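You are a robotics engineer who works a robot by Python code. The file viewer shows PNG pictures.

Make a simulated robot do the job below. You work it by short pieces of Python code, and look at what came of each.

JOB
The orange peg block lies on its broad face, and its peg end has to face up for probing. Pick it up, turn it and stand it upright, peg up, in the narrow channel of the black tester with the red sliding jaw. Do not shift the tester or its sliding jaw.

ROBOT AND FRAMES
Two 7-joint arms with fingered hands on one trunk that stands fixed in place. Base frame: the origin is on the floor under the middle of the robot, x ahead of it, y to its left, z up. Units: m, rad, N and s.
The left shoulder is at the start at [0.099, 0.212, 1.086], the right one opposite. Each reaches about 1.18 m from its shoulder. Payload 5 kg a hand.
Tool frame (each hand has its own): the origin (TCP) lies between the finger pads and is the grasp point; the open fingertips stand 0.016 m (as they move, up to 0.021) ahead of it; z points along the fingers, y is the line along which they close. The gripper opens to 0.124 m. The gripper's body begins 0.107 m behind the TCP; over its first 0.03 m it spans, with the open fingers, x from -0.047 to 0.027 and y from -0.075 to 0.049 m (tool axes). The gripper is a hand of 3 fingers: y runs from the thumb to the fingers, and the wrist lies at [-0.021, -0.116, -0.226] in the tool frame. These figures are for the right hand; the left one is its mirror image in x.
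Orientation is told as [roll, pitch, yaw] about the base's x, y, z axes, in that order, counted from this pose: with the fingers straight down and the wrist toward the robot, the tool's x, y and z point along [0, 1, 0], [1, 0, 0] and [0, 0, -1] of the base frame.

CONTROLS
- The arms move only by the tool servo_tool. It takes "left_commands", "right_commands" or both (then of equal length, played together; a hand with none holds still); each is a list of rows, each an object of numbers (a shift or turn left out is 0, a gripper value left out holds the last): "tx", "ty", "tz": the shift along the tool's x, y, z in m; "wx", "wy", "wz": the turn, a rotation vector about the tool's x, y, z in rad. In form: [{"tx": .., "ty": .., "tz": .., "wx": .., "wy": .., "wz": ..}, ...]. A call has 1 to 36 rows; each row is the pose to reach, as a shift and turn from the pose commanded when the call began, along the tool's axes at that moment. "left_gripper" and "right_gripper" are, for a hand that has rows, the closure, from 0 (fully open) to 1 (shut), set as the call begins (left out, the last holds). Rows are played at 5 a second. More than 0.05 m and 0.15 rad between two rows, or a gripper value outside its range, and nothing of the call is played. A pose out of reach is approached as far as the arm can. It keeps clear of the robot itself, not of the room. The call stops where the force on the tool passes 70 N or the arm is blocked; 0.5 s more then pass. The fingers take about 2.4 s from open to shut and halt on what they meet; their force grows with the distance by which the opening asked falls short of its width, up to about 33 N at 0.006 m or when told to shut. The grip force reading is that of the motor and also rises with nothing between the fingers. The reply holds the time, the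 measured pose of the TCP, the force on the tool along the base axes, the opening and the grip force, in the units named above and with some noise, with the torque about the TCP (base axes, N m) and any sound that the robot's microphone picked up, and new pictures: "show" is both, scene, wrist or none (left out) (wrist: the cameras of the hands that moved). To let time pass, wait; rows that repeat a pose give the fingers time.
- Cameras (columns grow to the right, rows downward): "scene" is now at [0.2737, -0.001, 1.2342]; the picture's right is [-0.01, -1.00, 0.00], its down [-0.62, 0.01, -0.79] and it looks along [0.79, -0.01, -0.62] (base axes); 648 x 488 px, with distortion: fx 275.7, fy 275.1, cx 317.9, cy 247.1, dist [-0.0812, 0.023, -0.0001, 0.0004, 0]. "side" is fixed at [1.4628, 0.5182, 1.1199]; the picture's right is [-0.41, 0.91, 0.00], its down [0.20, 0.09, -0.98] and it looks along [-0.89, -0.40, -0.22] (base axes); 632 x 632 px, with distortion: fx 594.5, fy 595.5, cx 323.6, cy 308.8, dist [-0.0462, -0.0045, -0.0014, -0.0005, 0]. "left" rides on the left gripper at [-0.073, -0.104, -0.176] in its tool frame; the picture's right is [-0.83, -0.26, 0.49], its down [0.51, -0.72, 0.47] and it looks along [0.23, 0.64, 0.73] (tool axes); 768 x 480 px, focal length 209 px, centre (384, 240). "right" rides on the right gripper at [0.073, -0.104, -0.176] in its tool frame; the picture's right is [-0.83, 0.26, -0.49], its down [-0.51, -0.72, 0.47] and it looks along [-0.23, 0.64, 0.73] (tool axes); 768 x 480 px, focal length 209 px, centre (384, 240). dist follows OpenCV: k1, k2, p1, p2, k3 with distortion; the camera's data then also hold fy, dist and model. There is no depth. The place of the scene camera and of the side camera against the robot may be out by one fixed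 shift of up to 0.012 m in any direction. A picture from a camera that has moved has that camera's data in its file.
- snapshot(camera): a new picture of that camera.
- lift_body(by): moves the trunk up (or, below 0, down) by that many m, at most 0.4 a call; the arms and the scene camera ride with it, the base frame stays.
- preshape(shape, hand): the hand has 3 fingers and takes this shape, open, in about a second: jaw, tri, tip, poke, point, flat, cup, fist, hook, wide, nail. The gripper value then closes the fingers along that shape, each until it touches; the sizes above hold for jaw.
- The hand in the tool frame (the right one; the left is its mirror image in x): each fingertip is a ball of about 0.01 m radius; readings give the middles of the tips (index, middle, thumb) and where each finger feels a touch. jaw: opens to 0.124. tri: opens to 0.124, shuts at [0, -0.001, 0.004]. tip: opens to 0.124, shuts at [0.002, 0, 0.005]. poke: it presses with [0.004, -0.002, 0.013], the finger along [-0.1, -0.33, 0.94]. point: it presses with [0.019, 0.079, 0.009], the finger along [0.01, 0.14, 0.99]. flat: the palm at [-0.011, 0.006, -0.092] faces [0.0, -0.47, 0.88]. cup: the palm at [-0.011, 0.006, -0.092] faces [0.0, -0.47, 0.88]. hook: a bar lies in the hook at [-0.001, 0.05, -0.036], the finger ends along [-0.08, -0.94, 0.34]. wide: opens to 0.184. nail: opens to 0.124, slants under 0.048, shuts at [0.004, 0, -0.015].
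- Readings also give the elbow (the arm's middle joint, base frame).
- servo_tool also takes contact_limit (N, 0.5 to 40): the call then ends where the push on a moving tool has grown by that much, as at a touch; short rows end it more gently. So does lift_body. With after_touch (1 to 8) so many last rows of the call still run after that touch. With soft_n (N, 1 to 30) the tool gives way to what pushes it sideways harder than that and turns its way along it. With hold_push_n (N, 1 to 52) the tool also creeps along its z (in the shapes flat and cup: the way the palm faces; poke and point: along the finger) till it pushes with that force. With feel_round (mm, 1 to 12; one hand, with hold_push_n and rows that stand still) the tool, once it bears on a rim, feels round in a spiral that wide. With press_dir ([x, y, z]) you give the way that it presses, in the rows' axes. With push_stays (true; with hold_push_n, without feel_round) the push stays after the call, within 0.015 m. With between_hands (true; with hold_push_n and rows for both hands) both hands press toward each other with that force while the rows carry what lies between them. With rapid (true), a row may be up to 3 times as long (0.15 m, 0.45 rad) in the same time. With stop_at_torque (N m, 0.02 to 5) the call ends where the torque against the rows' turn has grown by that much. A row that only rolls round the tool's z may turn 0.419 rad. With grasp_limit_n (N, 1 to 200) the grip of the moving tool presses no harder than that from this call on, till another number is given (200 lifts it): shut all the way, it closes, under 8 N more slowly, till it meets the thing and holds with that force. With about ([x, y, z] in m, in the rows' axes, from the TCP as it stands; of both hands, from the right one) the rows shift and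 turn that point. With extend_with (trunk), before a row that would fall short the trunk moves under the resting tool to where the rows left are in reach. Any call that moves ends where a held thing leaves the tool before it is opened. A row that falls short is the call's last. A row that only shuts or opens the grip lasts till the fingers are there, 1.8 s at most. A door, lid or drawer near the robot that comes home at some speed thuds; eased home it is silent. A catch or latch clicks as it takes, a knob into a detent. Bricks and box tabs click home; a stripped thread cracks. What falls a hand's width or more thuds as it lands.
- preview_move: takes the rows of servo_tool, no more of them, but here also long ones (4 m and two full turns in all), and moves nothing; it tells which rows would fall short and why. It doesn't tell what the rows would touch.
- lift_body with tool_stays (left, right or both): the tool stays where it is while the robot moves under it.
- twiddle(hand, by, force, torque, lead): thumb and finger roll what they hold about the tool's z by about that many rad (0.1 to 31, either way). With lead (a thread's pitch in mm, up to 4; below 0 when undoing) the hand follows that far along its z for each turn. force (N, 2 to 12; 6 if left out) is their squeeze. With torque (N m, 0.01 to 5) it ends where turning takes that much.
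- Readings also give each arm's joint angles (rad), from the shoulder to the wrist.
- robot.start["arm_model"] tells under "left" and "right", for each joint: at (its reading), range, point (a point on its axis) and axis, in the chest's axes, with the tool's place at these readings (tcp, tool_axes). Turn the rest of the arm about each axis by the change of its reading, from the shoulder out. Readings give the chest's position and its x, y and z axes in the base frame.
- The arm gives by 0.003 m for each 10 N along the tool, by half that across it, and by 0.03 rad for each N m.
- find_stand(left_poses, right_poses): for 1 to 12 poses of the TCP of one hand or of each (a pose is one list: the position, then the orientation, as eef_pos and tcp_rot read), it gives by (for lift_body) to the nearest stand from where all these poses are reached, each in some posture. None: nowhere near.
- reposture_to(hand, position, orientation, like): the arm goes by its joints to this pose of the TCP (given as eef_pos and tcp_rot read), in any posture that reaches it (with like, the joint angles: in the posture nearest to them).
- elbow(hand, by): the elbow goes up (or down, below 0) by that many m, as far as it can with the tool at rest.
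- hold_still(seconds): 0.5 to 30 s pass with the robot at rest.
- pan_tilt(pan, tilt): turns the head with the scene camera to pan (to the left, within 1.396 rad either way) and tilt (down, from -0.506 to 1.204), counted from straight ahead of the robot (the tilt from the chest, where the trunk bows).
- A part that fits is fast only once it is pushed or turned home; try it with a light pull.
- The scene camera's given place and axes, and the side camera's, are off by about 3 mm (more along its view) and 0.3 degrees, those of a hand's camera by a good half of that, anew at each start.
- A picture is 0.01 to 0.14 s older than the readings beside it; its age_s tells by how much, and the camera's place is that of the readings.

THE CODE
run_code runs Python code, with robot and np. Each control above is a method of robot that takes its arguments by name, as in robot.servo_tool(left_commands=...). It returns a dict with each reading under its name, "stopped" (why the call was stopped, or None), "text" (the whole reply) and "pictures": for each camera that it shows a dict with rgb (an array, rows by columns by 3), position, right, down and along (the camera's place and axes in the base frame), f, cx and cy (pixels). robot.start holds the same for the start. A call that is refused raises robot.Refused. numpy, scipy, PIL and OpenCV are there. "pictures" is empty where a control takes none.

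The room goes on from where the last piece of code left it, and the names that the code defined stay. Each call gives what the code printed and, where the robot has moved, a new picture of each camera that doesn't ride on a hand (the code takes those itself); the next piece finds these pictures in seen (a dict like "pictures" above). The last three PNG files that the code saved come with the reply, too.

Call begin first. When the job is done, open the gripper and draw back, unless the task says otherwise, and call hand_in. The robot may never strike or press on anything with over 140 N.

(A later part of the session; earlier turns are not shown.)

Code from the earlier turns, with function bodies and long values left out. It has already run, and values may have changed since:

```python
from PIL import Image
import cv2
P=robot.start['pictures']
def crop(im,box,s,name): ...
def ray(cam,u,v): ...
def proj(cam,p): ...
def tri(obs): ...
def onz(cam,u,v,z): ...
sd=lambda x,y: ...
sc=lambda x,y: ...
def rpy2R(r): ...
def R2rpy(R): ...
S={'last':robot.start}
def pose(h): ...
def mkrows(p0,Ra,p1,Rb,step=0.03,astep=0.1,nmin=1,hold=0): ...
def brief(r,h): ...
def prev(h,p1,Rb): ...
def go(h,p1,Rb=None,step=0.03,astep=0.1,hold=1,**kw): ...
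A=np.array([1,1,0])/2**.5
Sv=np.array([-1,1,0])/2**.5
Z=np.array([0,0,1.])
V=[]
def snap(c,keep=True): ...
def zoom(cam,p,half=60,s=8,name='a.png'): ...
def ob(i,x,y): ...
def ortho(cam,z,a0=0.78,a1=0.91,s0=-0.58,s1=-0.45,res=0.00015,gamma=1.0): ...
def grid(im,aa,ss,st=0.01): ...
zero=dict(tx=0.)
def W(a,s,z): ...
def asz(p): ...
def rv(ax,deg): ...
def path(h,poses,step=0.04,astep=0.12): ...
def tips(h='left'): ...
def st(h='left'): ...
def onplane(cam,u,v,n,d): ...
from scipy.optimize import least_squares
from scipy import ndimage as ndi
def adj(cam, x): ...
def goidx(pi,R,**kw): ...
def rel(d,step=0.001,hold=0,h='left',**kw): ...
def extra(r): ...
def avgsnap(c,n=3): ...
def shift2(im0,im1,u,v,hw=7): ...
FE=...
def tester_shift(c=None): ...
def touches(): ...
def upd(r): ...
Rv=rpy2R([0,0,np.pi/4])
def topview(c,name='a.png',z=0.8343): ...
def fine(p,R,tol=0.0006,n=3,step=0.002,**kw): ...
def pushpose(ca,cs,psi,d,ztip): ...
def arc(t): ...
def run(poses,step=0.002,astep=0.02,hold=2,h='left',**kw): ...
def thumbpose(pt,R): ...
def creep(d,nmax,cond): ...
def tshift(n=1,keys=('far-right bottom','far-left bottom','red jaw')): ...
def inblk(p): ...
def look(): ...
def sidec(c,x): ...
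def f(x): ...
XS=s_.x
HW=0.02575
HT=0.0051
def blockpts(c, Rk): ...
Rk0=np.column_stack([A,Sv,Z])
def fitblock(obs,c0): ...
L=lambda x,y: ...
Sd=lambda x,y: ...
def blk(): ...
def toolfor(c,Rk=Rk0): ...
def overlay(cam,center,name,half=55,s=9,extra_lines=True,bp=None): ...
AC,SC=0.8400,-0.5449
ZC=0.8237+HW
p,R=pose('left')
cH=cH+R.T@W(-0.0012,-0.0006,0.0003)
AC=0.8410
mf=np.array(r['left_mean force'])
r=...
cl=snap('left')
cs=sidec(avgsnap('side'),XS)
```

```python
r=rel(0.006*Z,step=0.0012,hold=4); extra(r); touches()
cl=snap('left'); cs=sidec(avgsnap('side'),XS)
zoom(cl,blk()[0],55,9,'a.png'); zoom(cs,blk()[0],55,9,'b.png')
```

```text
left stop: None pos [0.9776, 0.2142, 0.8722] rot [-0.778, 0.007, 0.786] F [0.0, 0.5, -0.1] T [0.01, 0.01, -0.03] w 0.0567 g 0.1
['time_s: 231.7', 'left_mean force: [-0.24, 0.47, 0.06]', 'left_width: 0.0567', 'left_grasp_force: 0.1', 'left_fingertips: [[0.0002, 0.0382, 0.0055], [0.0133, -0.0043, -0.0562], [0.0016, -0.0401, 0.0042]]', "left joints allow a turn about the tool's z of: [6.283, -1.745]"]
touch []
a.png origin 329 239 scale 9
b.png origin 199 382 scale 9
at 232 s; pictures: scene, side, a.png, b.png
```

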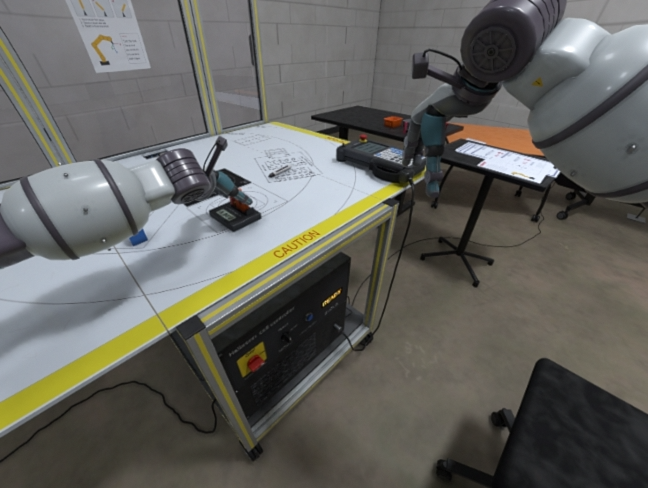

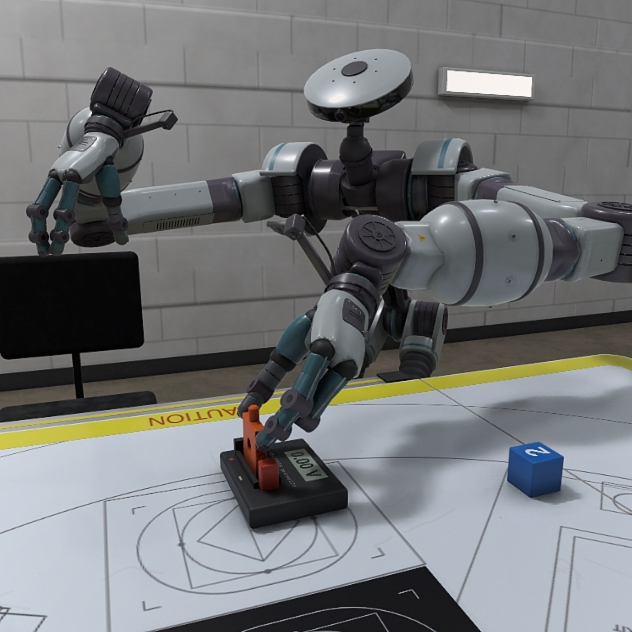

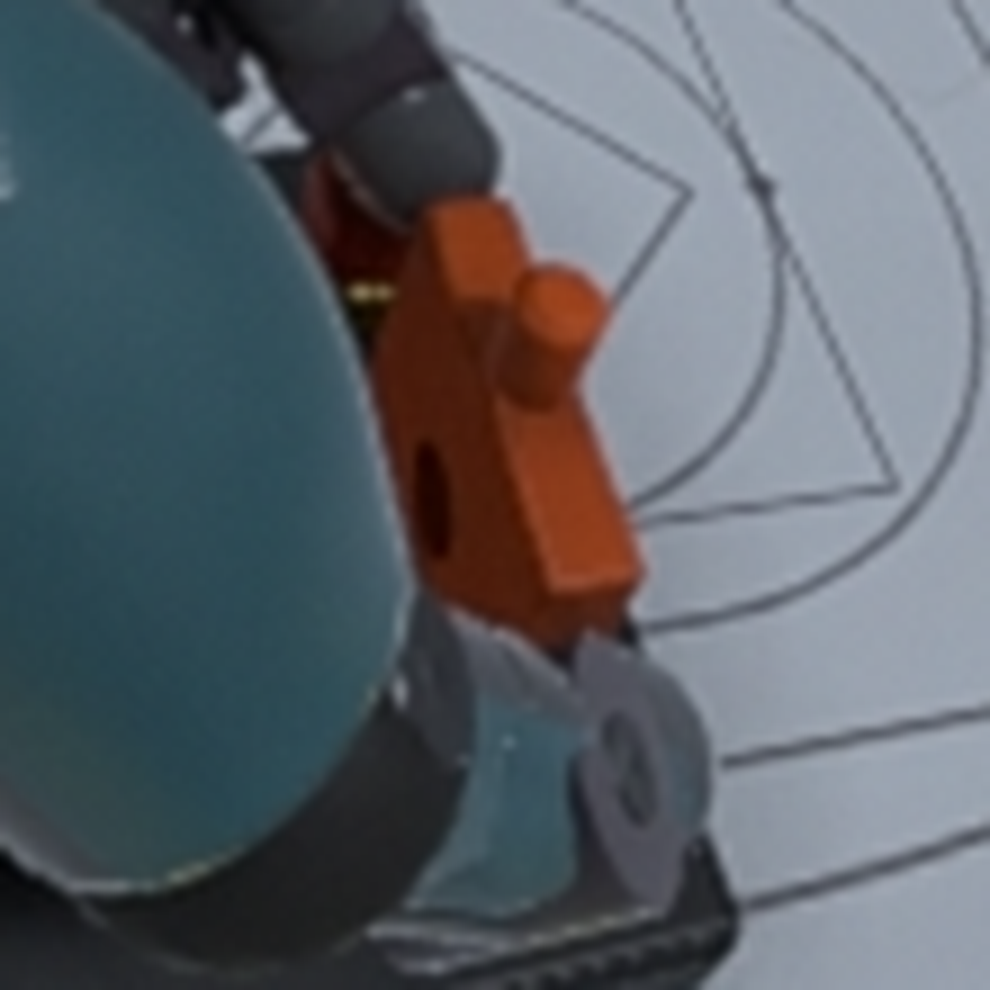

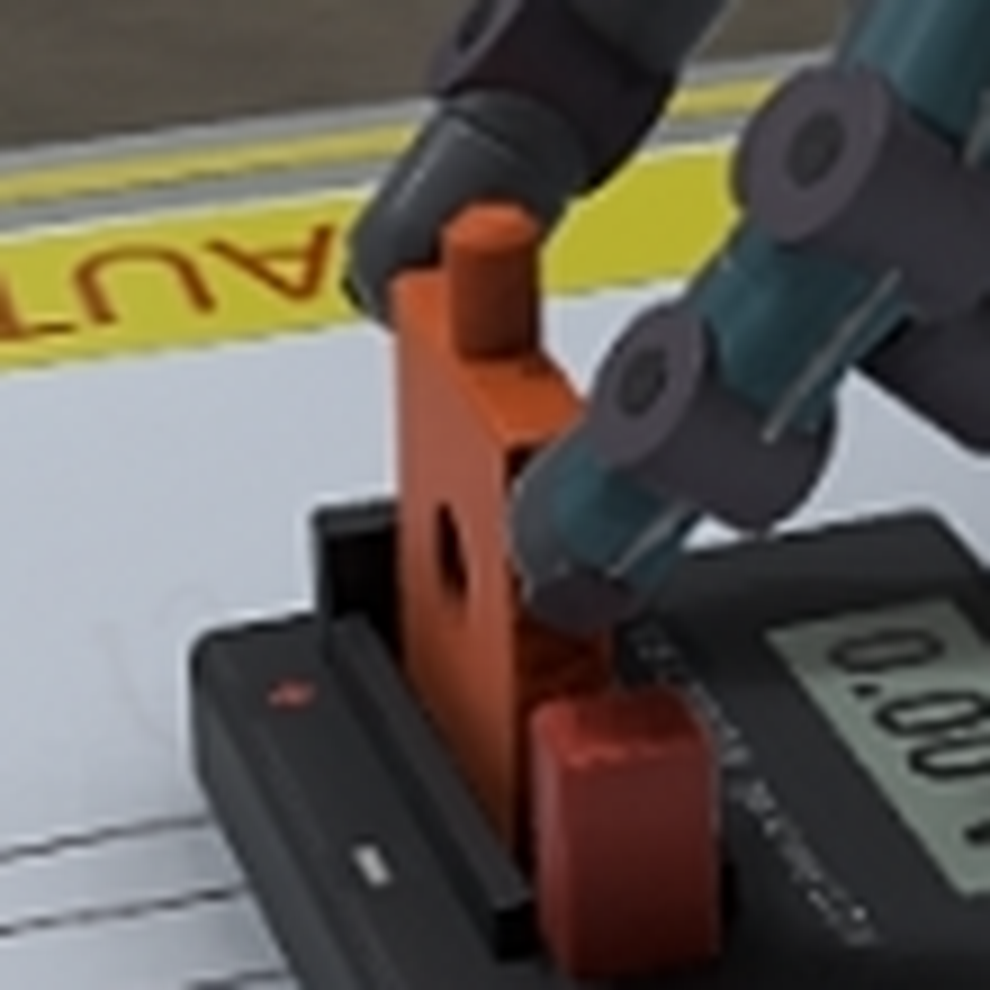

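```python
r=rel(0.003*Z+0.001*A,step=0.001,hold=1); touches()
r=upd(robot.servo_tool(left_commands=[zero]*4,left_gripper=0.4)); touches()
r=rel(0.05*Z+0.02*Sv,step=0.005,hold=1); touches()
go('left',W(0.88,-0.43,0.94),Rv,hold=1)
r=upd(robot.preshape(shape='jaw',hand='left'))
go('left',W(0.90,-0.46,0.92),Rv,hold=4); st(); c=snap('left')
def topview2(c,name='a.png',z=0.8237):
    im,aa,ss=ortho(c,z,a0=0.77,a1=0.94,s0=-0.59,s1=-0.45,res=0.00016,gamma=0.7); Image.fromarray(grid(im,aa,ss)).save(name)
topview2(c); topview2(V[2],'b.png'); tester_shift()
```

```text
left stop: None pos [0.9795, 0.2137, 0.8746] rot [-0.778, 0.007, 0.786] F [-0.3, 0.1, 0.2] T [0.0, -0.02, -0.03] w 0.0567 g 0.0
touch []
touch []
left stop: None pos [0.9629, 0.2284, 0.9249] rot [-0.776, 0.009, 0.787] F [0.3, 0.1, 0.3] T [-0.02, -0.03, 0.01] w 0.0741 g 0.2
touch []
left stop: None pos [0.9259, 0.3186, 0.9403] rot [0.0, -0.002, 0.786] F [0.3, 0.3, -0.4] T [0.02, 0.0, -0.01] w 0.0741 g 0.1
left stop: None pos [0.962, 0.3127, 0.9182] rot [-0.001, -0.004, 0.786] F [-0.2, -0.2, 0.3] T [0.0, -0.04, 0.05] w 0.1156 g 0.2
TCP asz [ 0.9013 -0.4591  0.9182] index [ 0.9723 -0.4676  0.9138] thumb [ 0.8294 -0.4591  0.9165] elbow [0.494, 0.4857, 1.1119] q [2.278, 0.681, -1.564, 1.333, 0.97, -1.543, 1.428]
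far-right bottom   px [2.55 4.56] mm a,s [8.3 0.5] res 0.02
far-left bottom    px [3.07 3.48] mm a,s [7.1 0.4] res 0.01
near-right top     px [-0.69  3.81] mm a,s [ 9.2 -2.6] res 0.00
minus              px [1.24 4.15] mm a,s [ 8.9 -0.7] res 0.01
plus               px [0.25 3.83] mm a,s [ 9.  -1.6] res 0.02
red jaw            px [2.7  4.19] mm a,s [8.7 0.3] res 0.04
cube               px [-0.16  0.07] mm a,s [ 0.1 -0.3] res 0.14
table dot          px [-0.03  0.01] mm a,s [ 0. -0.] res 0.00
at 244 s; pictures: scene, side, a.png, b.png
```

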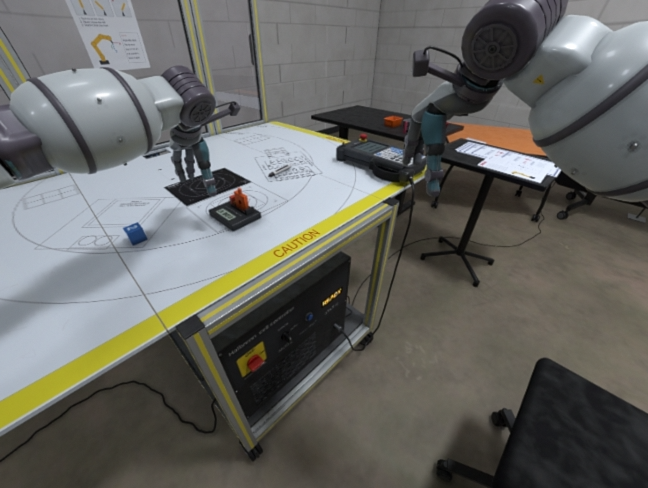

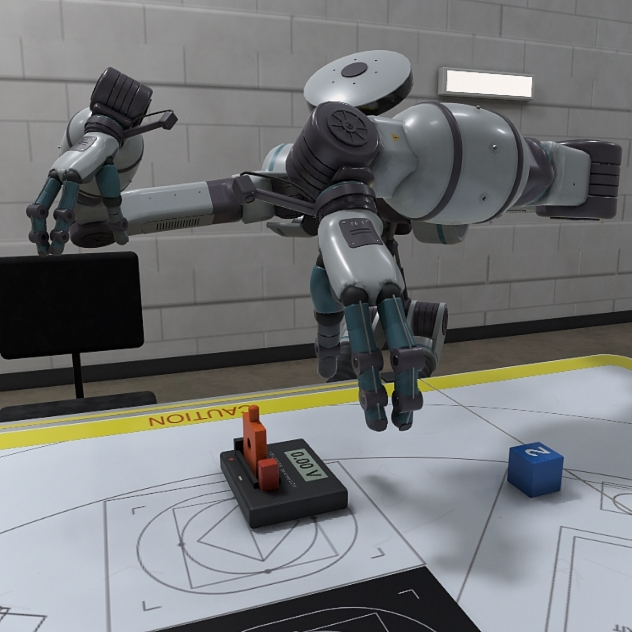

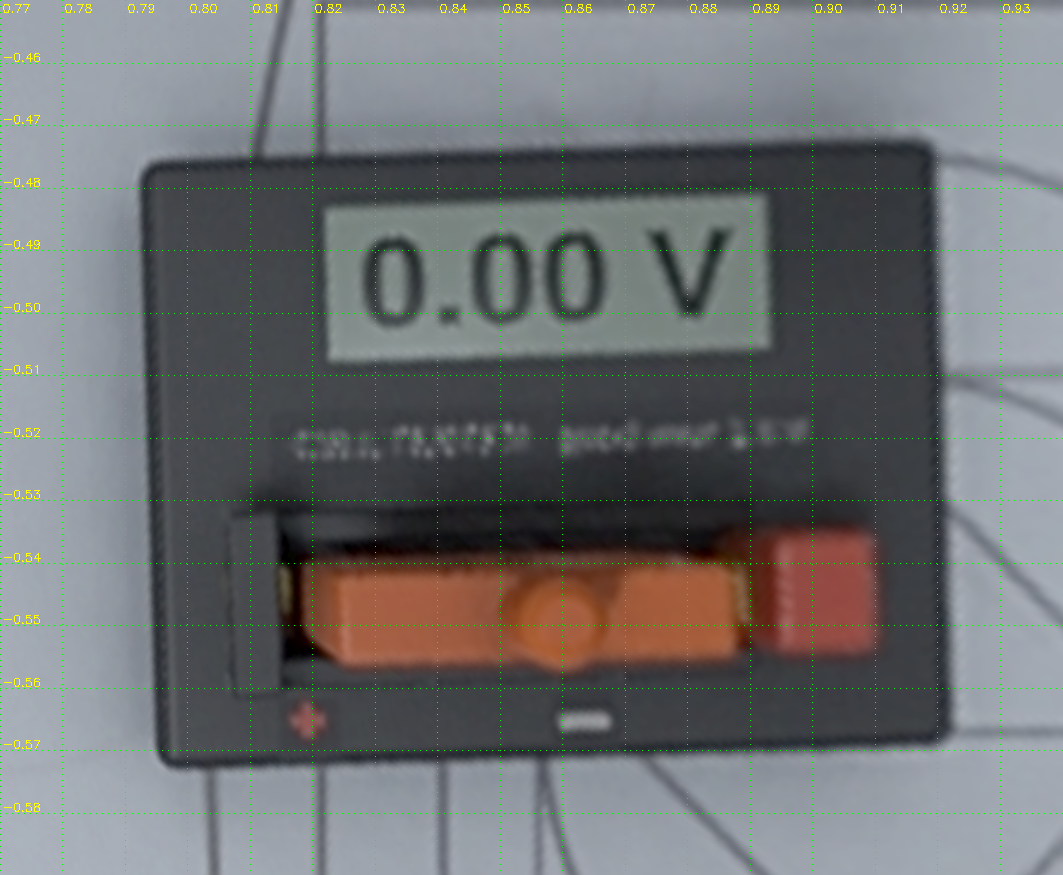

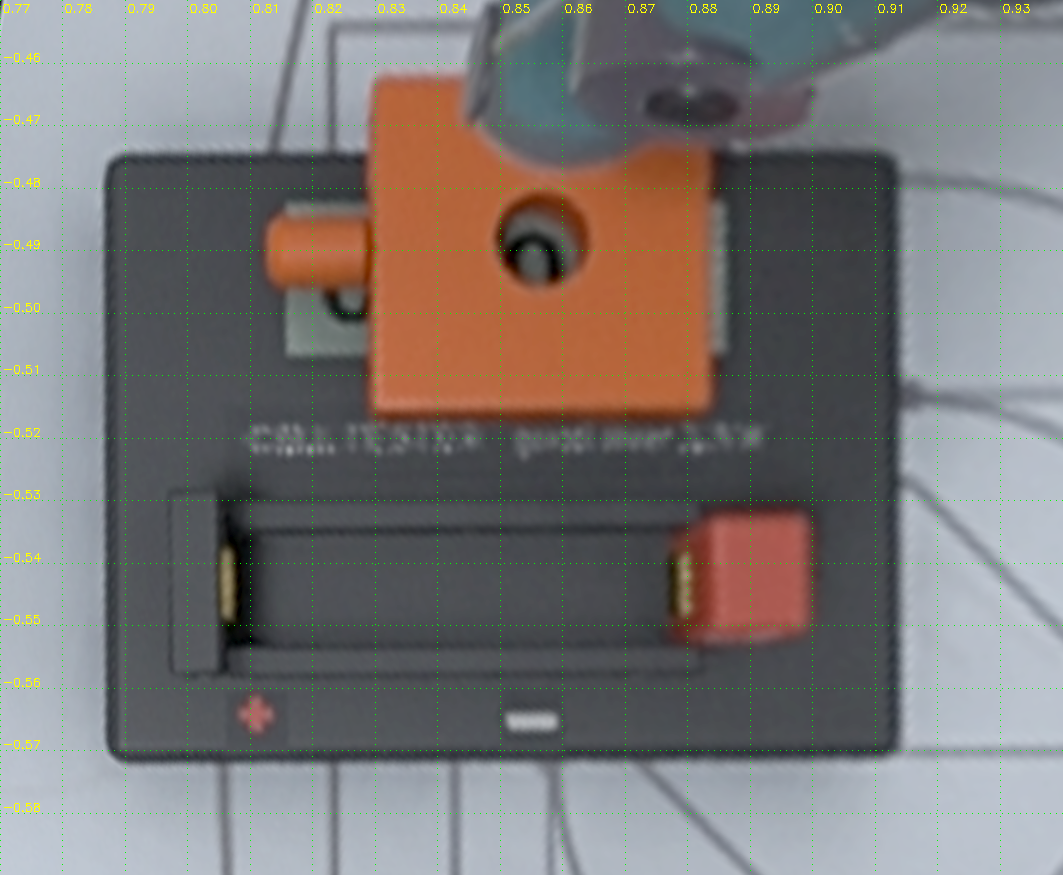

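```python
Rt2=rv(Sv,-22)@Rv
print(Rt2@np.array([0,1,0]),Rt2@np.array([0,0,1]))
rows=path('left',[thumbpose(W(0.86,-0.47,0.95),Rt2),thumbpose(W(0.945,-0.549,0.94),Rt2),thumbpose(W(0.945,-0.549,0.815),Rt2),thumbpose(W(0.925,-0.549,0.815),Rt2)],0.04,0.12)
pr=robot.preview_move(left_commands=rows); print(pr['text'])
if 'every row is in reach' in pr['text']:
    run([thumbpose(W(0.86,-0.47,0.95),Rt2),thumbpose(W(0.948,-0.549,0.94),Rt2)],step=0.02,astep=0.08,hold=2); st()
    go('left',*thumbpose(W(0.948,-0.549,0.86),Rt2),step=0.006,hold=3,contact_limit=1.0); st()
    c=snap('left'); Image.fromarray(c['rgb']).save('a.png')
    c=snap('right',False); Image.fromarray(c['rgb']).save('b.png')
```

```text
[0.6556 0.6556 0.3746] [ 0.2649  0.2649 -0.9272]
every row is in reach
left fingertips at the last pose, as now bent (base frame): [[1.145, 0.352, 0.866], [1.127, 0.369, 0.865], [1.044, 0.264, 0.815]]
left stop: None pos [1.1059, 0.3261, 0.9678] rot [0.004, -0.381, 0.782] F [-0.4, -0.6, 0.8] T [-0.02, 0.03, 0.01] w 0.1156 g 0.0
TCP asz [ 1.0126 -0.5514  0.9678] index [ 1.0801 -0.5601  0.9898] thumb [ 0.9463 -0.5511  0.9397] elbow [0.5476, 0.3786, 1.125] q [2.292, 0.429, -1.656, 0.909, 0.663, -1.316, 1.393]
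left stop: None pos [1.1075, 0.329, 0.8891] rot [-0.005, -0.387, 0.786] F [-0.6, 0.6, 0.3] T [0.0, 0.01, 0.02] w 0.1156 g 0.1
TCP asz [ 1.0158 -0.5505  0.8891] index [ 1.0832 -0.559   0.9115] thumb [ 0.9496 -0.5504  0.8606] elbow [0.5497, 0.3808, 1.0862] q [2.218, 0.436, -1.684, 0.923, 0.616, -1.267, 1.484]
at 253 s; pictures: scene, side, a.png, b.png
```

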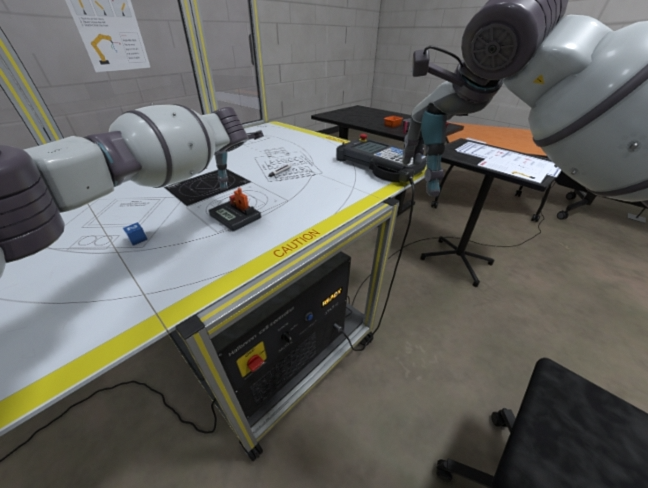

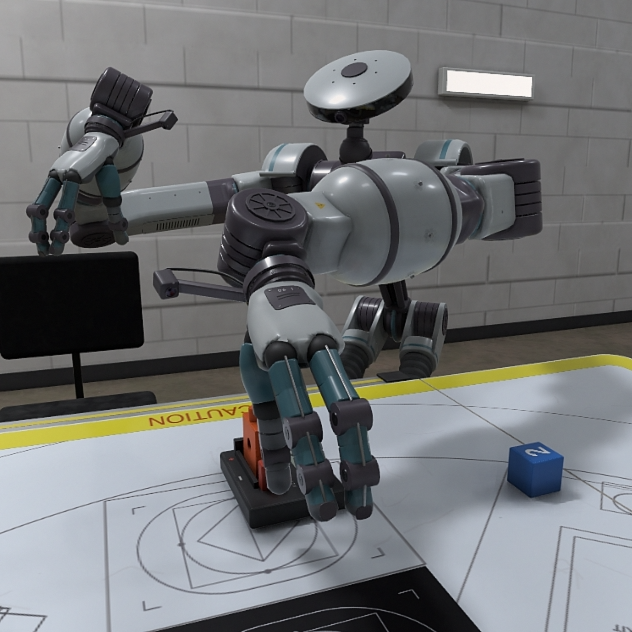

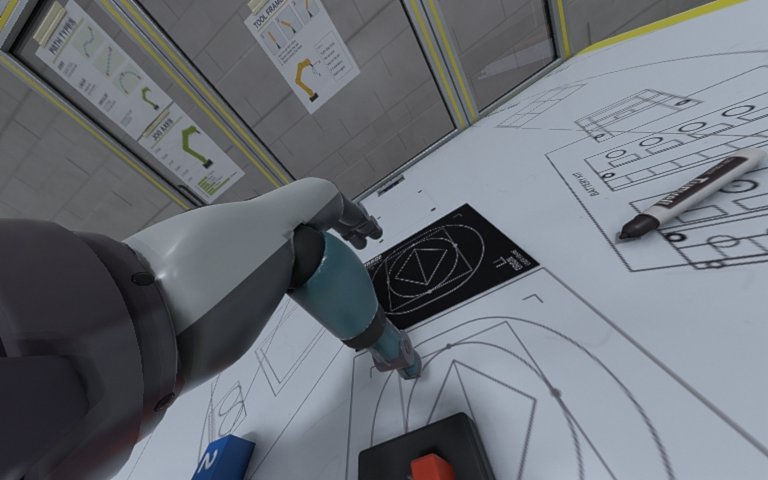

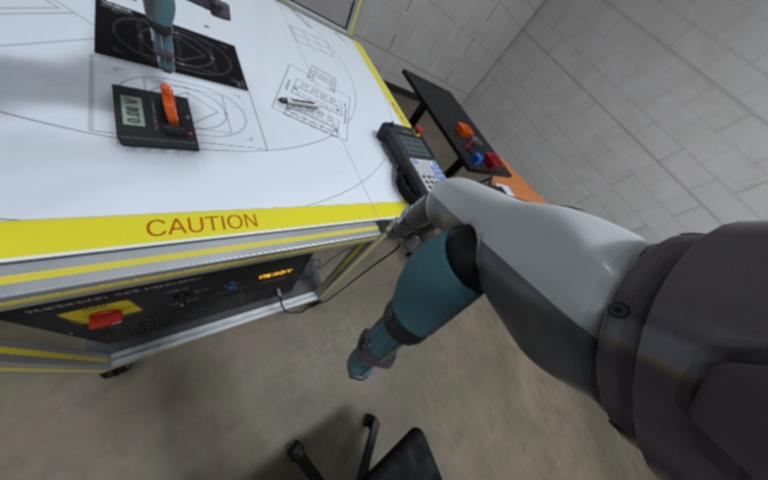

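```python
def shift2(im0,im1,u,v,hw=7,rng=(range(-4,5),range(-2,7))):
    g0=cv2.cvtColor(im0,cv2.COLOR_RGB2GRAY).astype(np.float32); g1=cv2.cvtColor(im1,cv2.COLOR_RGB2GRAY).astype(np.float32)
    g0=ndi.gaussian_filter(g0,0.7); g1=ndi.gaussian_filter(g1,0.7)
    yy,xx=np.mgrid[v-hw:v+hw+1,u-hw:u+hw+1]; t=g0[yy,xx]; t=(t-t.mean())/t.std()
    def f(d):
        w=ndi.map_coordinates(g1,[yy+d[1],xx+d[0]],order=1); return ((w-w.mean())/w.std()-t).ravel()
    best=min(((np.sum(f([dx,dy])**2),dx,dy) for dx in rng[0] for dy in rng[1]))
    r=least_squares(f,[best[1]+.01,best[2]+.01]); return r.x,np.mean(r.fun**2)
FE['far-right bottom']=(247,520,0.80,5)
def tshift(n=1,keys=('near-right top','plus','minus','far-right bottom')):
    c=avgsnap('side',n); o=[]
    for k in keys:
        u,v,z,hw=FE[k]; d,e=shift2(P['side']['rgb'],c['rgb'],u,v,hw); o.append(np.r_[asz(onz(c,u+d[0],v+d[1],z)-onz(c,u,v,z))[:2]*1000,e])
    return np.array(o)
def creep(d,nmax,cond):
    for i in range(nmax):
        p,R=pose('left')
        r=upd(robot.servo_tool(left_commands=mkrows(p,R,p+d,R,np.linalg.norm(d)/2+1e-6,hold=2),contact_limit=3))
        sh=tshift(1); th=asz(tips()[2])
        print(i,th,asz(np.array(r.get('left_mean force'))).round(1),'touch' if r.get('left_touch') else '-','a',sh[:,0].round(1),'s',sh[:,1].round(1),'e',sh[:,2].round(2),r['stopped'])
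        if cond(sh,r) or r['stopped']: break
go('left',*thumbpose(W(0.944,-0.549,0.8175),Rt2),step=0.003,hold=3,contact_limit=1.0); st(); print(tshift().round(2))
creep(-0.001*A-0.0001*Sv,16,lambda sh,r: np.median(sh[:3,0])<4.0)
c=snap('left'); Image.fromarray(c['rgb']).save('a.png')
```

```text
left stop: None pos [1.1019, 0.3262, 0.8449] rot [0.0, -0.379, 0.783] F [-0.1, 0.2, -0.2] T [-0.02, -0.01, 0.0] w 0.1156 g 0.0
TCP asz [ 1.0098 -0.5485  0.8449] index [ 1.0774 -0.5572  0.8668] thumb [ 0.9434 -0.5482  0.817 ] elbow [0.5502, 0.3818, 1.0655] q [2.161, 0.431, -1.688, 0.918, 0.585, -1.248, 1.524]
[[ 9.19 -2.59  0.  ]
 [ 9.02 -1.64  0.03]
 [ 8.92 -0.73  0.01]
 [ 8.25  1.08  0.08]]
0 [ 0.9433 -0.547   0.817 ] [ 0.1 -0.4  0.2] - a [9.2 9.  8.9 8.2] s [-2.6 -1.6 -0.7  1.1] e [0.   0.03 0.01 0.08] None
1 [ 0.9432 -0.5471  0.8172] [ 0.3 -0.   0.3] - a [9.2 9.  8.9 8.2] s [-2.6 -1.6 -0.7  1.1] e [0.   0.02 0.01 0.09] None
2 [ 0.9408 -0.5485  0.8175] [0.4 0.2 0. ] - a [9.2 9.  9.  7.9] s [-2.6 -1.6 -0.7  0.6] e [0.   0.03 0.01 0.09] None
3 [ 0.9379 -0.5476  0.8175] [ 0.  -0.3 -0.3] - a [9.2 9.  8.9 8.1] s [-2.6 -1.6 -0.7  1.3] e [0.   0.03 0.01 0.12] None
4 [ 0.9387 -0.549   0.819 ] [ 0.1 -0.2  0. ] - a [9.2 9.  8.9 7.8] s [-2.6 -1.7 -0.7  0.6] e [0.   0.03 0.01 0.12] None
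5 [ 0.9374 -0.5482  0.8179] [-0.   0.1  0.1] - a [9.2 9.  8.9 8.2] s [-2.6 -1.6 -0.7  1.3] e [0.   0.03 0.01 0.14] None
6 [ 0.9361 -0.5484  0.8181] [-0.3  0.  -0.1] - a [9.2 9.  8.9 8.2] s [-2.6 -1.6 -0.7  1.3] e [0.   0.02 0.01 0.12] None
7 [ 0.9351 -0.5492  0.8177] [ 0.1  0.1 -0.2] - a [9.2 9.  8.9 8.3] s [-2.6 -1.6 -0.7  1.2] e [0.   0.03 0.01 0.12] None
8 [ 0.935  -0.5491  0.8179] [ 0.9 -0.   0.6] touch a [8.7 8.5 8.4 7.8] s [-2.5 -1.5 -0.9  0.3] e [0.   0.04 0.01 0.1 ] None
9 [ 0.933  -0.549   0.8176] [0.3 0.  0.4] - a [7.2 7.1 7.1 6.6] s [-2.1 -1.3 -1.   0.2] e [0.   0.03 0.02 0.05] None
10 [ 0.9331 -0.5489  0.8178] [ 0.   0.2 -0.4] - a [7.  7.1 7.  6.5] s [-2.  -1.3 -1.   0.2] e [0.   0.03 0.02 0.05] None
11 [ 0.9315 -0.5494  0.8189] [ 0.7  0.1 -0.1] touch a [6.2 6.5 6.3 5.5] s [-1.9 -1.3 -1.1 -0.2] e [0.   0.04 0.01 0.03] None
12 [ 0.9292 -0.5503  0.8175] [ 0.7 -0.3  0.1] touch a [3.8 4.3 4.3 3. ] s [-1.1 -1.  -1.  -0.4] e [0.   0.02 0.   0.02] None
13 [ 0.9234 -0.5477  0.8183] [ 0.3  0.  -0.5] touch a [-1.9 -2.1 -2.1 -2.1] s [ 0.8  0.5 -0.5 -1. ] e [0.   0.01 0.   0.01] None
at 275 s; pictures: scene, side, a.png
```

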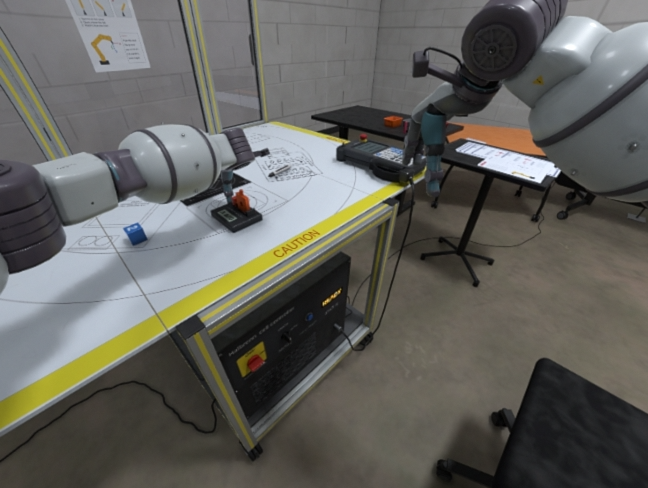

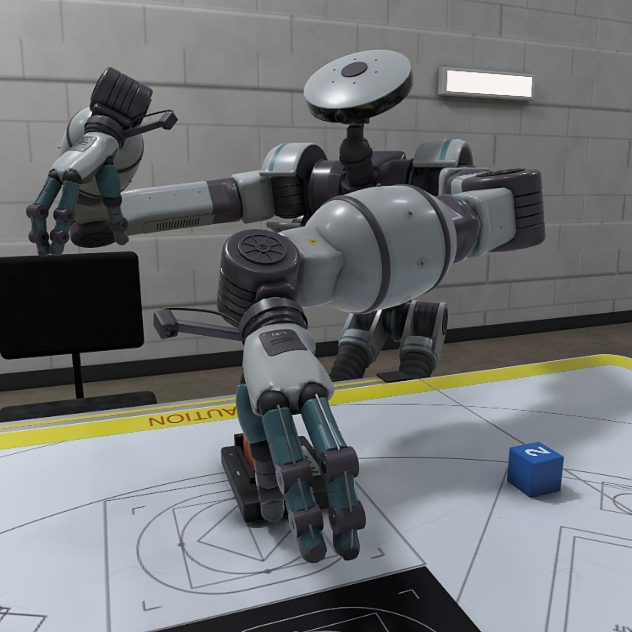

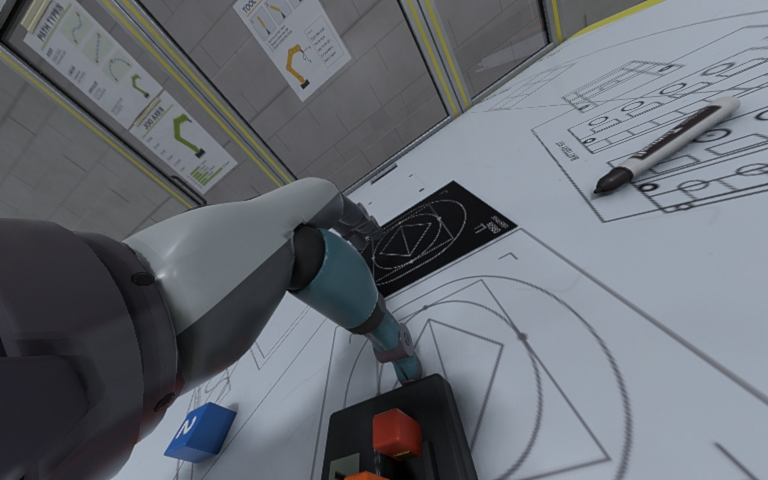

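```python
print(S['last']['left_fingertips'],S['last']['left_touch'],S['last']['left_width'])
p,R=pose('left')
rows=mkrows(p,R,p+0.016*A,R,0.016+1e-6,hold=3)
r=upd(robot.servo_tool(left_commands=rows,left_gripper=0.12)); brief(r,'left'); extra(r); st()
print(tshift(2).round(2))
```

```text
[[-0.0085, 0.0709, 0.0047], [0.0163, 0.0721, 0.0044], [-0.0002, -0.0766, -0.0013]] [None, None, [-0.0042, -0.089, 0.0]] 0.1183
left stop: None pos [1.1033, 0.3268, 0.8472] rot [0.0, -0.381, 0.783] F [0.2, -0.1, -0.3] T [0.02, 0.02, -0.01] w 0.1114 g 10.0
['time_s: 276.1', 'left_mean force: [0.35, 0.21, -0.1]', 'left_width: 0.1114', 'left_grasp_force: 10.0', 'left_fingertips: [[-0.0082, 0.0618, 0.0046], [0.016, 0.0646, 0.0044], [-0.0002, -0.0652, 0.0048]]', "left joints allow a turn about the tool's z of: [1.745, -0.524]"]
TCP asz [ 1.0112 -0.5491  0.8472] index [ 1.0703 -0.5574  0.8659] thumb [ 0.9525 -0.5491  0.8185] elbow [0.5469, 0.378, 1.0691] q [2.178, 0.431, -1.709, 0.92, 0.602, -1.246, 1.527]
[[-1.91  0.76  0.  ]
 [-2.09  0.52  0.01]
 [-2.1  -0.49  0.  ]
 [-0.27 -0.81  0.06]]
at 276 s; pictures: scene, side
```

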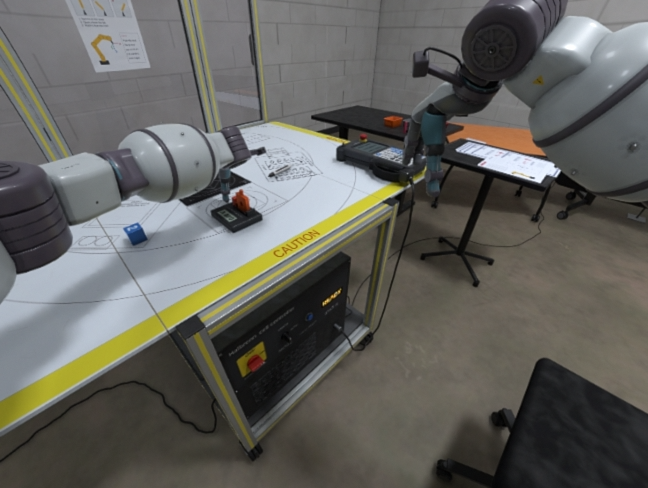

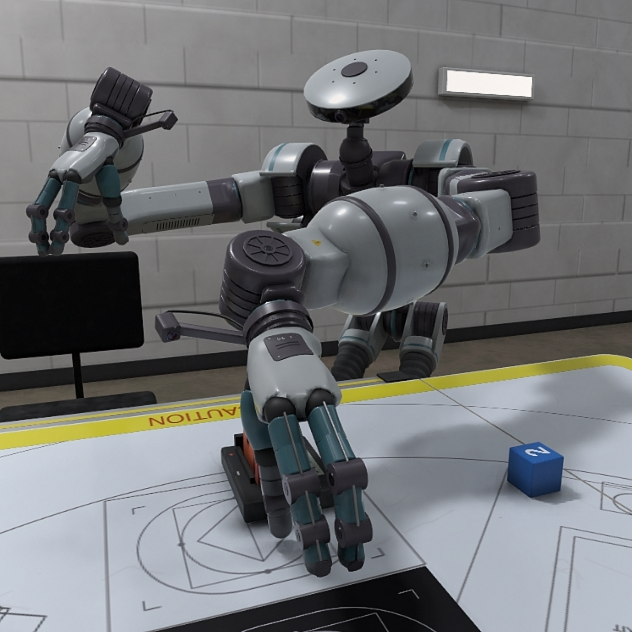

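```python
r=rel(0.125*Z,step=0.012,hold=1); st()
run([thumbpose(W(0.87,-0.45,0.95),Rt2),(W(0.90,-0.46,0.94),Rv)],step=0.02,astep=0.08,hold=1,left_gripper=0.0)
go('left',W(0.90,-0.46,0.92),Rv,hold=4); st(); c=snap('left'); topview2(c); tester_shift()
cs=sidec(avgsnap('side'),XS); zoom(cs,W(0.84,-0.53,0.85),70,7,'b.png')
```

```text
left stop: None pos [1.105, 0.3258, 0.9722] rot [0.0, -0.379, 0.783] F [-0.3, 0.9, -0.2] T [0.01, -0.01, -0.06] w 0.1089 g 0.1
TCP asz [ 1.0117 -0.551   0.9722] index [ 1.0734 -0.5578  0.9914] thumb [ 0.9523 -0.5505  0.9446] elbow [0.549, 0.3778, 1.1264] q [2.297, 0.431, -1.655, 0.916, 0.665, -1.321, 1.393]
left stop: None pos [0.9628, 0.3127, 0.9392] rot [-0.001, -0.004, 0.786] F [-1.1, 0.6, -0.2] T [0.01, -0.01, -0.06] w 0.1228 g 0.1
left stop: None pos [0.9606, 0.3096, 0.9201] rot [0.007, 0.003, 0.786] F [0.3, -0.4, -0.5] T [0.03, -0.03, 0.0] w 0.1228 g 0.0
TCP asz [ 0.8982 -0.4603  0.9201] index [ 0.9694 -0.4682  0.9155] thumb [ 0.8261 -0.4606  0.9175] elbow [0.4951, 0.4835, 1.1211] q [2.279, 0.677, -1.573, 1.328, 0.979, -1.545, 1.428]
far-right bottom   px [-1.61 -0.8 ] mm a,s [-1.9 -1.1] res 0.01
far-left bottom    px [-1.72  0.04] mm a,s [-0.5 -1.6] res 0.03
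near-right top     px [ 0.36 -0.83] mm a,s [-1.9  0.8] res 0.00
minus              px [-0.93 -0.86] mm a,s [-2.1 -0.5] res 0.00
plus               px [ 0.07 -0.88] mm a,s [-2.1  0.5] res 0.01
red jaw            px [-1.31 -0.34] mm a,s [-1.1 -1. ] res 0.06
cube               px [-0.15  0.06] mm a,s [ 0.1 -0.2] res 0.14
table dot          px [-0.02  0.01] mm a,s [ 0. -0.] res 0.00
b.png origin 198 368 scale 7
at 283 s; pictures: scene, side, a.png, b.png
```

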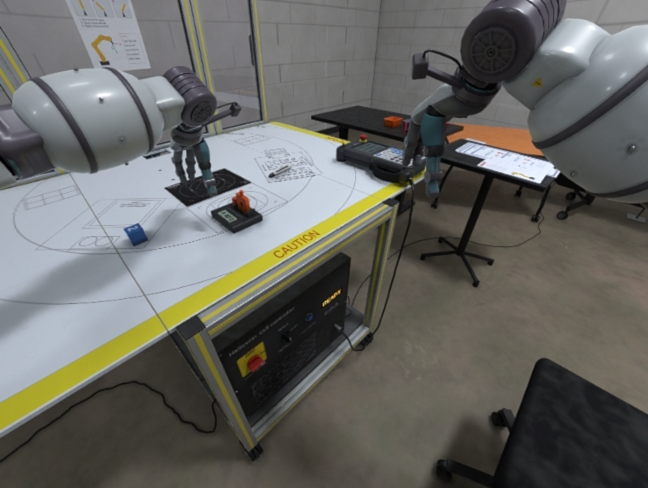

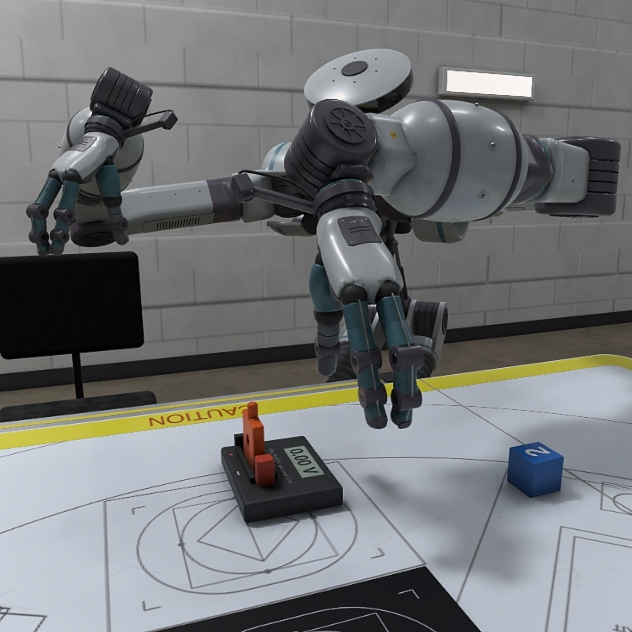

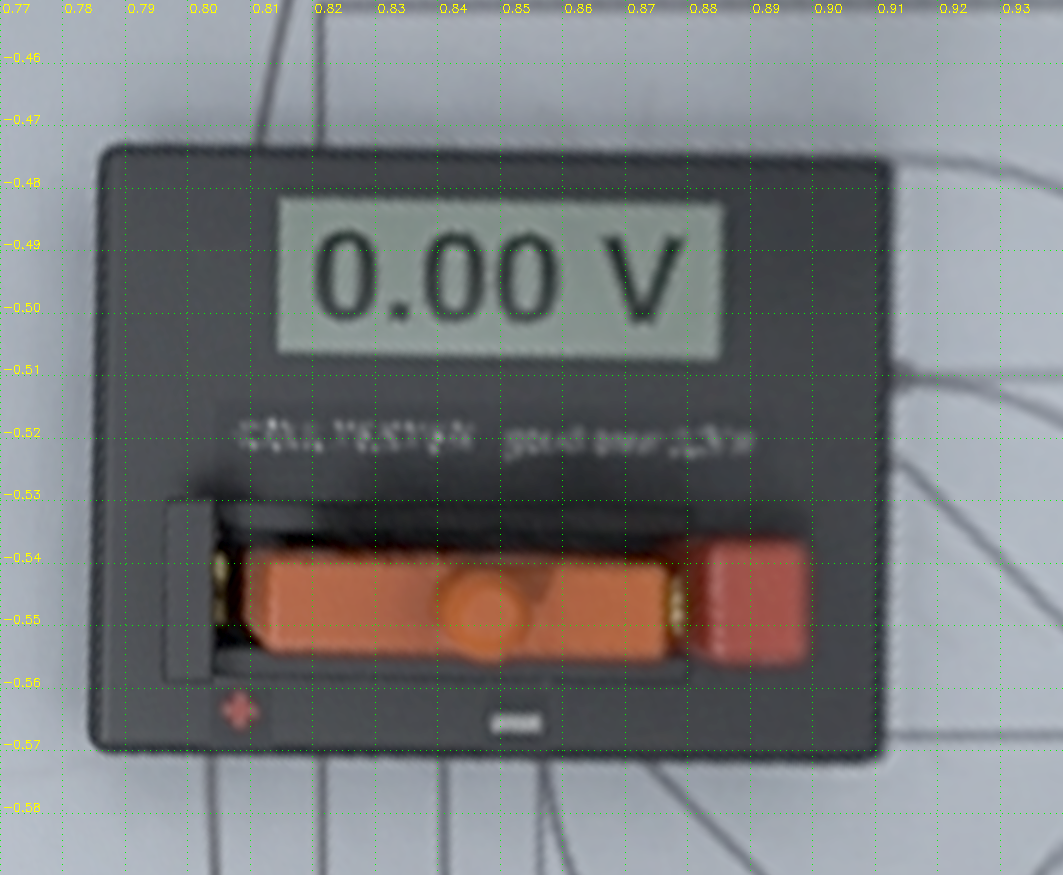

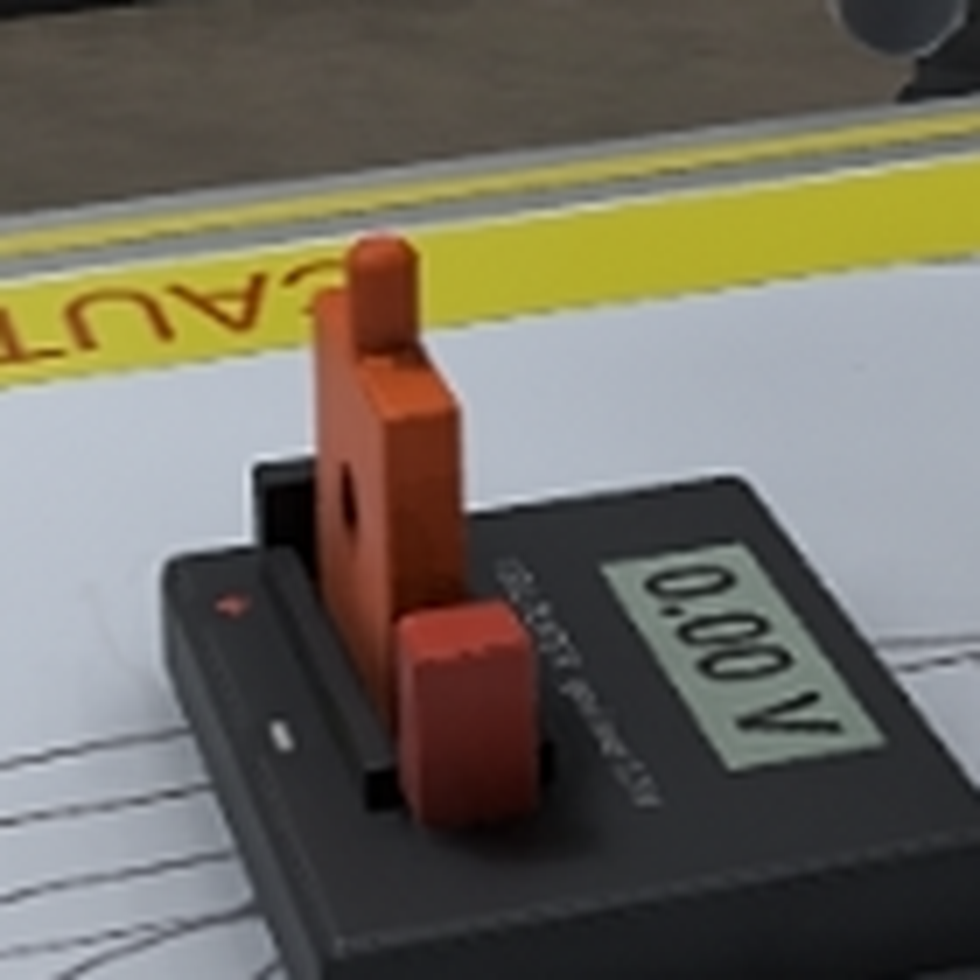

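```python
cl=V[-1]
Sd=lambda x,y:(198+x/7-.5,368+y/7-.5)
def fromortho(x,y,z=0.8237): return tuple(proj(cl,W(0.77+x*0.00016,-0.45-y*0.00016,z))[0])
obs=[(cs,(-HW,-HT,HW),Sd(314,295)),(cs,(HW,-HT,HW),Sd(385,418)),(cs,(HW,HT,HW),Sd(460,408)),(cs,(0,-HT,0),Sd(347,506)),
     (cl,(-HW,HT,HW),fromortho(268,560)),(cl,(-HW,-HT,HW),fromortho(268,653)),(cl,(HW,HT,HW),fromortho(668,567)),(cl,(HW,-HT,HW),fromortho(668,660))]
cF,RF=fitblock(obs,W(0.835,-0.544,ZC))
print('bottom z',cF[2]-HW,'(floor 0.8237, rail top 0.828)')
overlay(cs,cF,'a.png',bp=(W(asz(cF)[0],asz(cF)[1],ZC),rv(Z,-0.9)@Rk0))
go('left',W(0.88,-0.40,1.0),Rv,step=0.02,hold=0)
go('left',[0.72,0.46,1.05],rpy2R([0,0,0]),step=0.025,astep=0.08,hold=2); st()
c1=avgsnap('side'); r=upd(robot.hold_still(seconds=5)); c2=avgsnap('side')
print('block drift px',shift2(c1['rgb'],c2['rgb'],253,420,14)); tester_shift(c2)
zoom(sidec(c2,XS),W(0.84,-0.52,0.84),80,6,'b.png')
```

```text
resid [-0.21 -0.7   0.37 -0.46 -0.4  -0.05  0.14  0.89  0.99 -0.78 -1.26  0.34  1.12 -0.18 -0.69  0.77]
centre [ 0.836  -0.5459  0.8483] rot about a,s,z (deg) [-2.1864 -0.9072 -0.9873]
bottom z 0.8225346327425918 (floor 0.8237, rail top 0.828)
left stop: None pos [0.9036, 0.3377, 0.9987] rot [-0.004, 0.0, 0.785] F [0.1, 0.7, 0.1] T [-0.04, 0.02, -0.01] w 0.1228 g 0.0
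left stop: None pos [0.7201, 0.4612, 1.0504] rot [0.001, -0.001, 0.005] F [0.0, 0.5, 0.2] T [-0.02, 0.01, 0.02] w 0.1228 g 0.2
TCP asz [ 0.8353 -0.1831  1.0504] index [ 0.8804 -0.2388  1.0462] thumb [ 0.7839 -0.1325  1.0475] elbow [0.2345, 0.6701, 1.1218] q [2.367, 1.349, -1.363, 1.874, 1.389, -1.358, 0.539]
block drift px (array([-0.0015, -0.0043]), np.float32(5.6667806e-05))
far-right bottom   px [-1.61 -0.8 ] mm a,s [-1.9 -1.1] res 0.01
far-left bottom    px [-1.75 -0.35] mm a,s [-1.2 -1.4] res 0.02
near-right top     px [ 0.35 -0.82] mm a,s [-1.9  0.8] res 0.00
minus              px [-0.93 -0.86] mm a,s [-2.1 -0.5] res 0.00
plus               px [ 0.09 -0.89] mm a,s [-2.1  0.5] res 0.01
red jaw            px [-1.31 -0.3 ] mm a,s [-1. -1.] res 0.06
cube               px [-0.02 -0.03] mm a,s [-0.1  0. ] res 0.00
table dot          px [-0.    0.01] mm a,s [ 0. -0.] res 0.00
b.png origin 197 365 scale 6
at 292 s; pictures: scene, side, a.png, b.png
```

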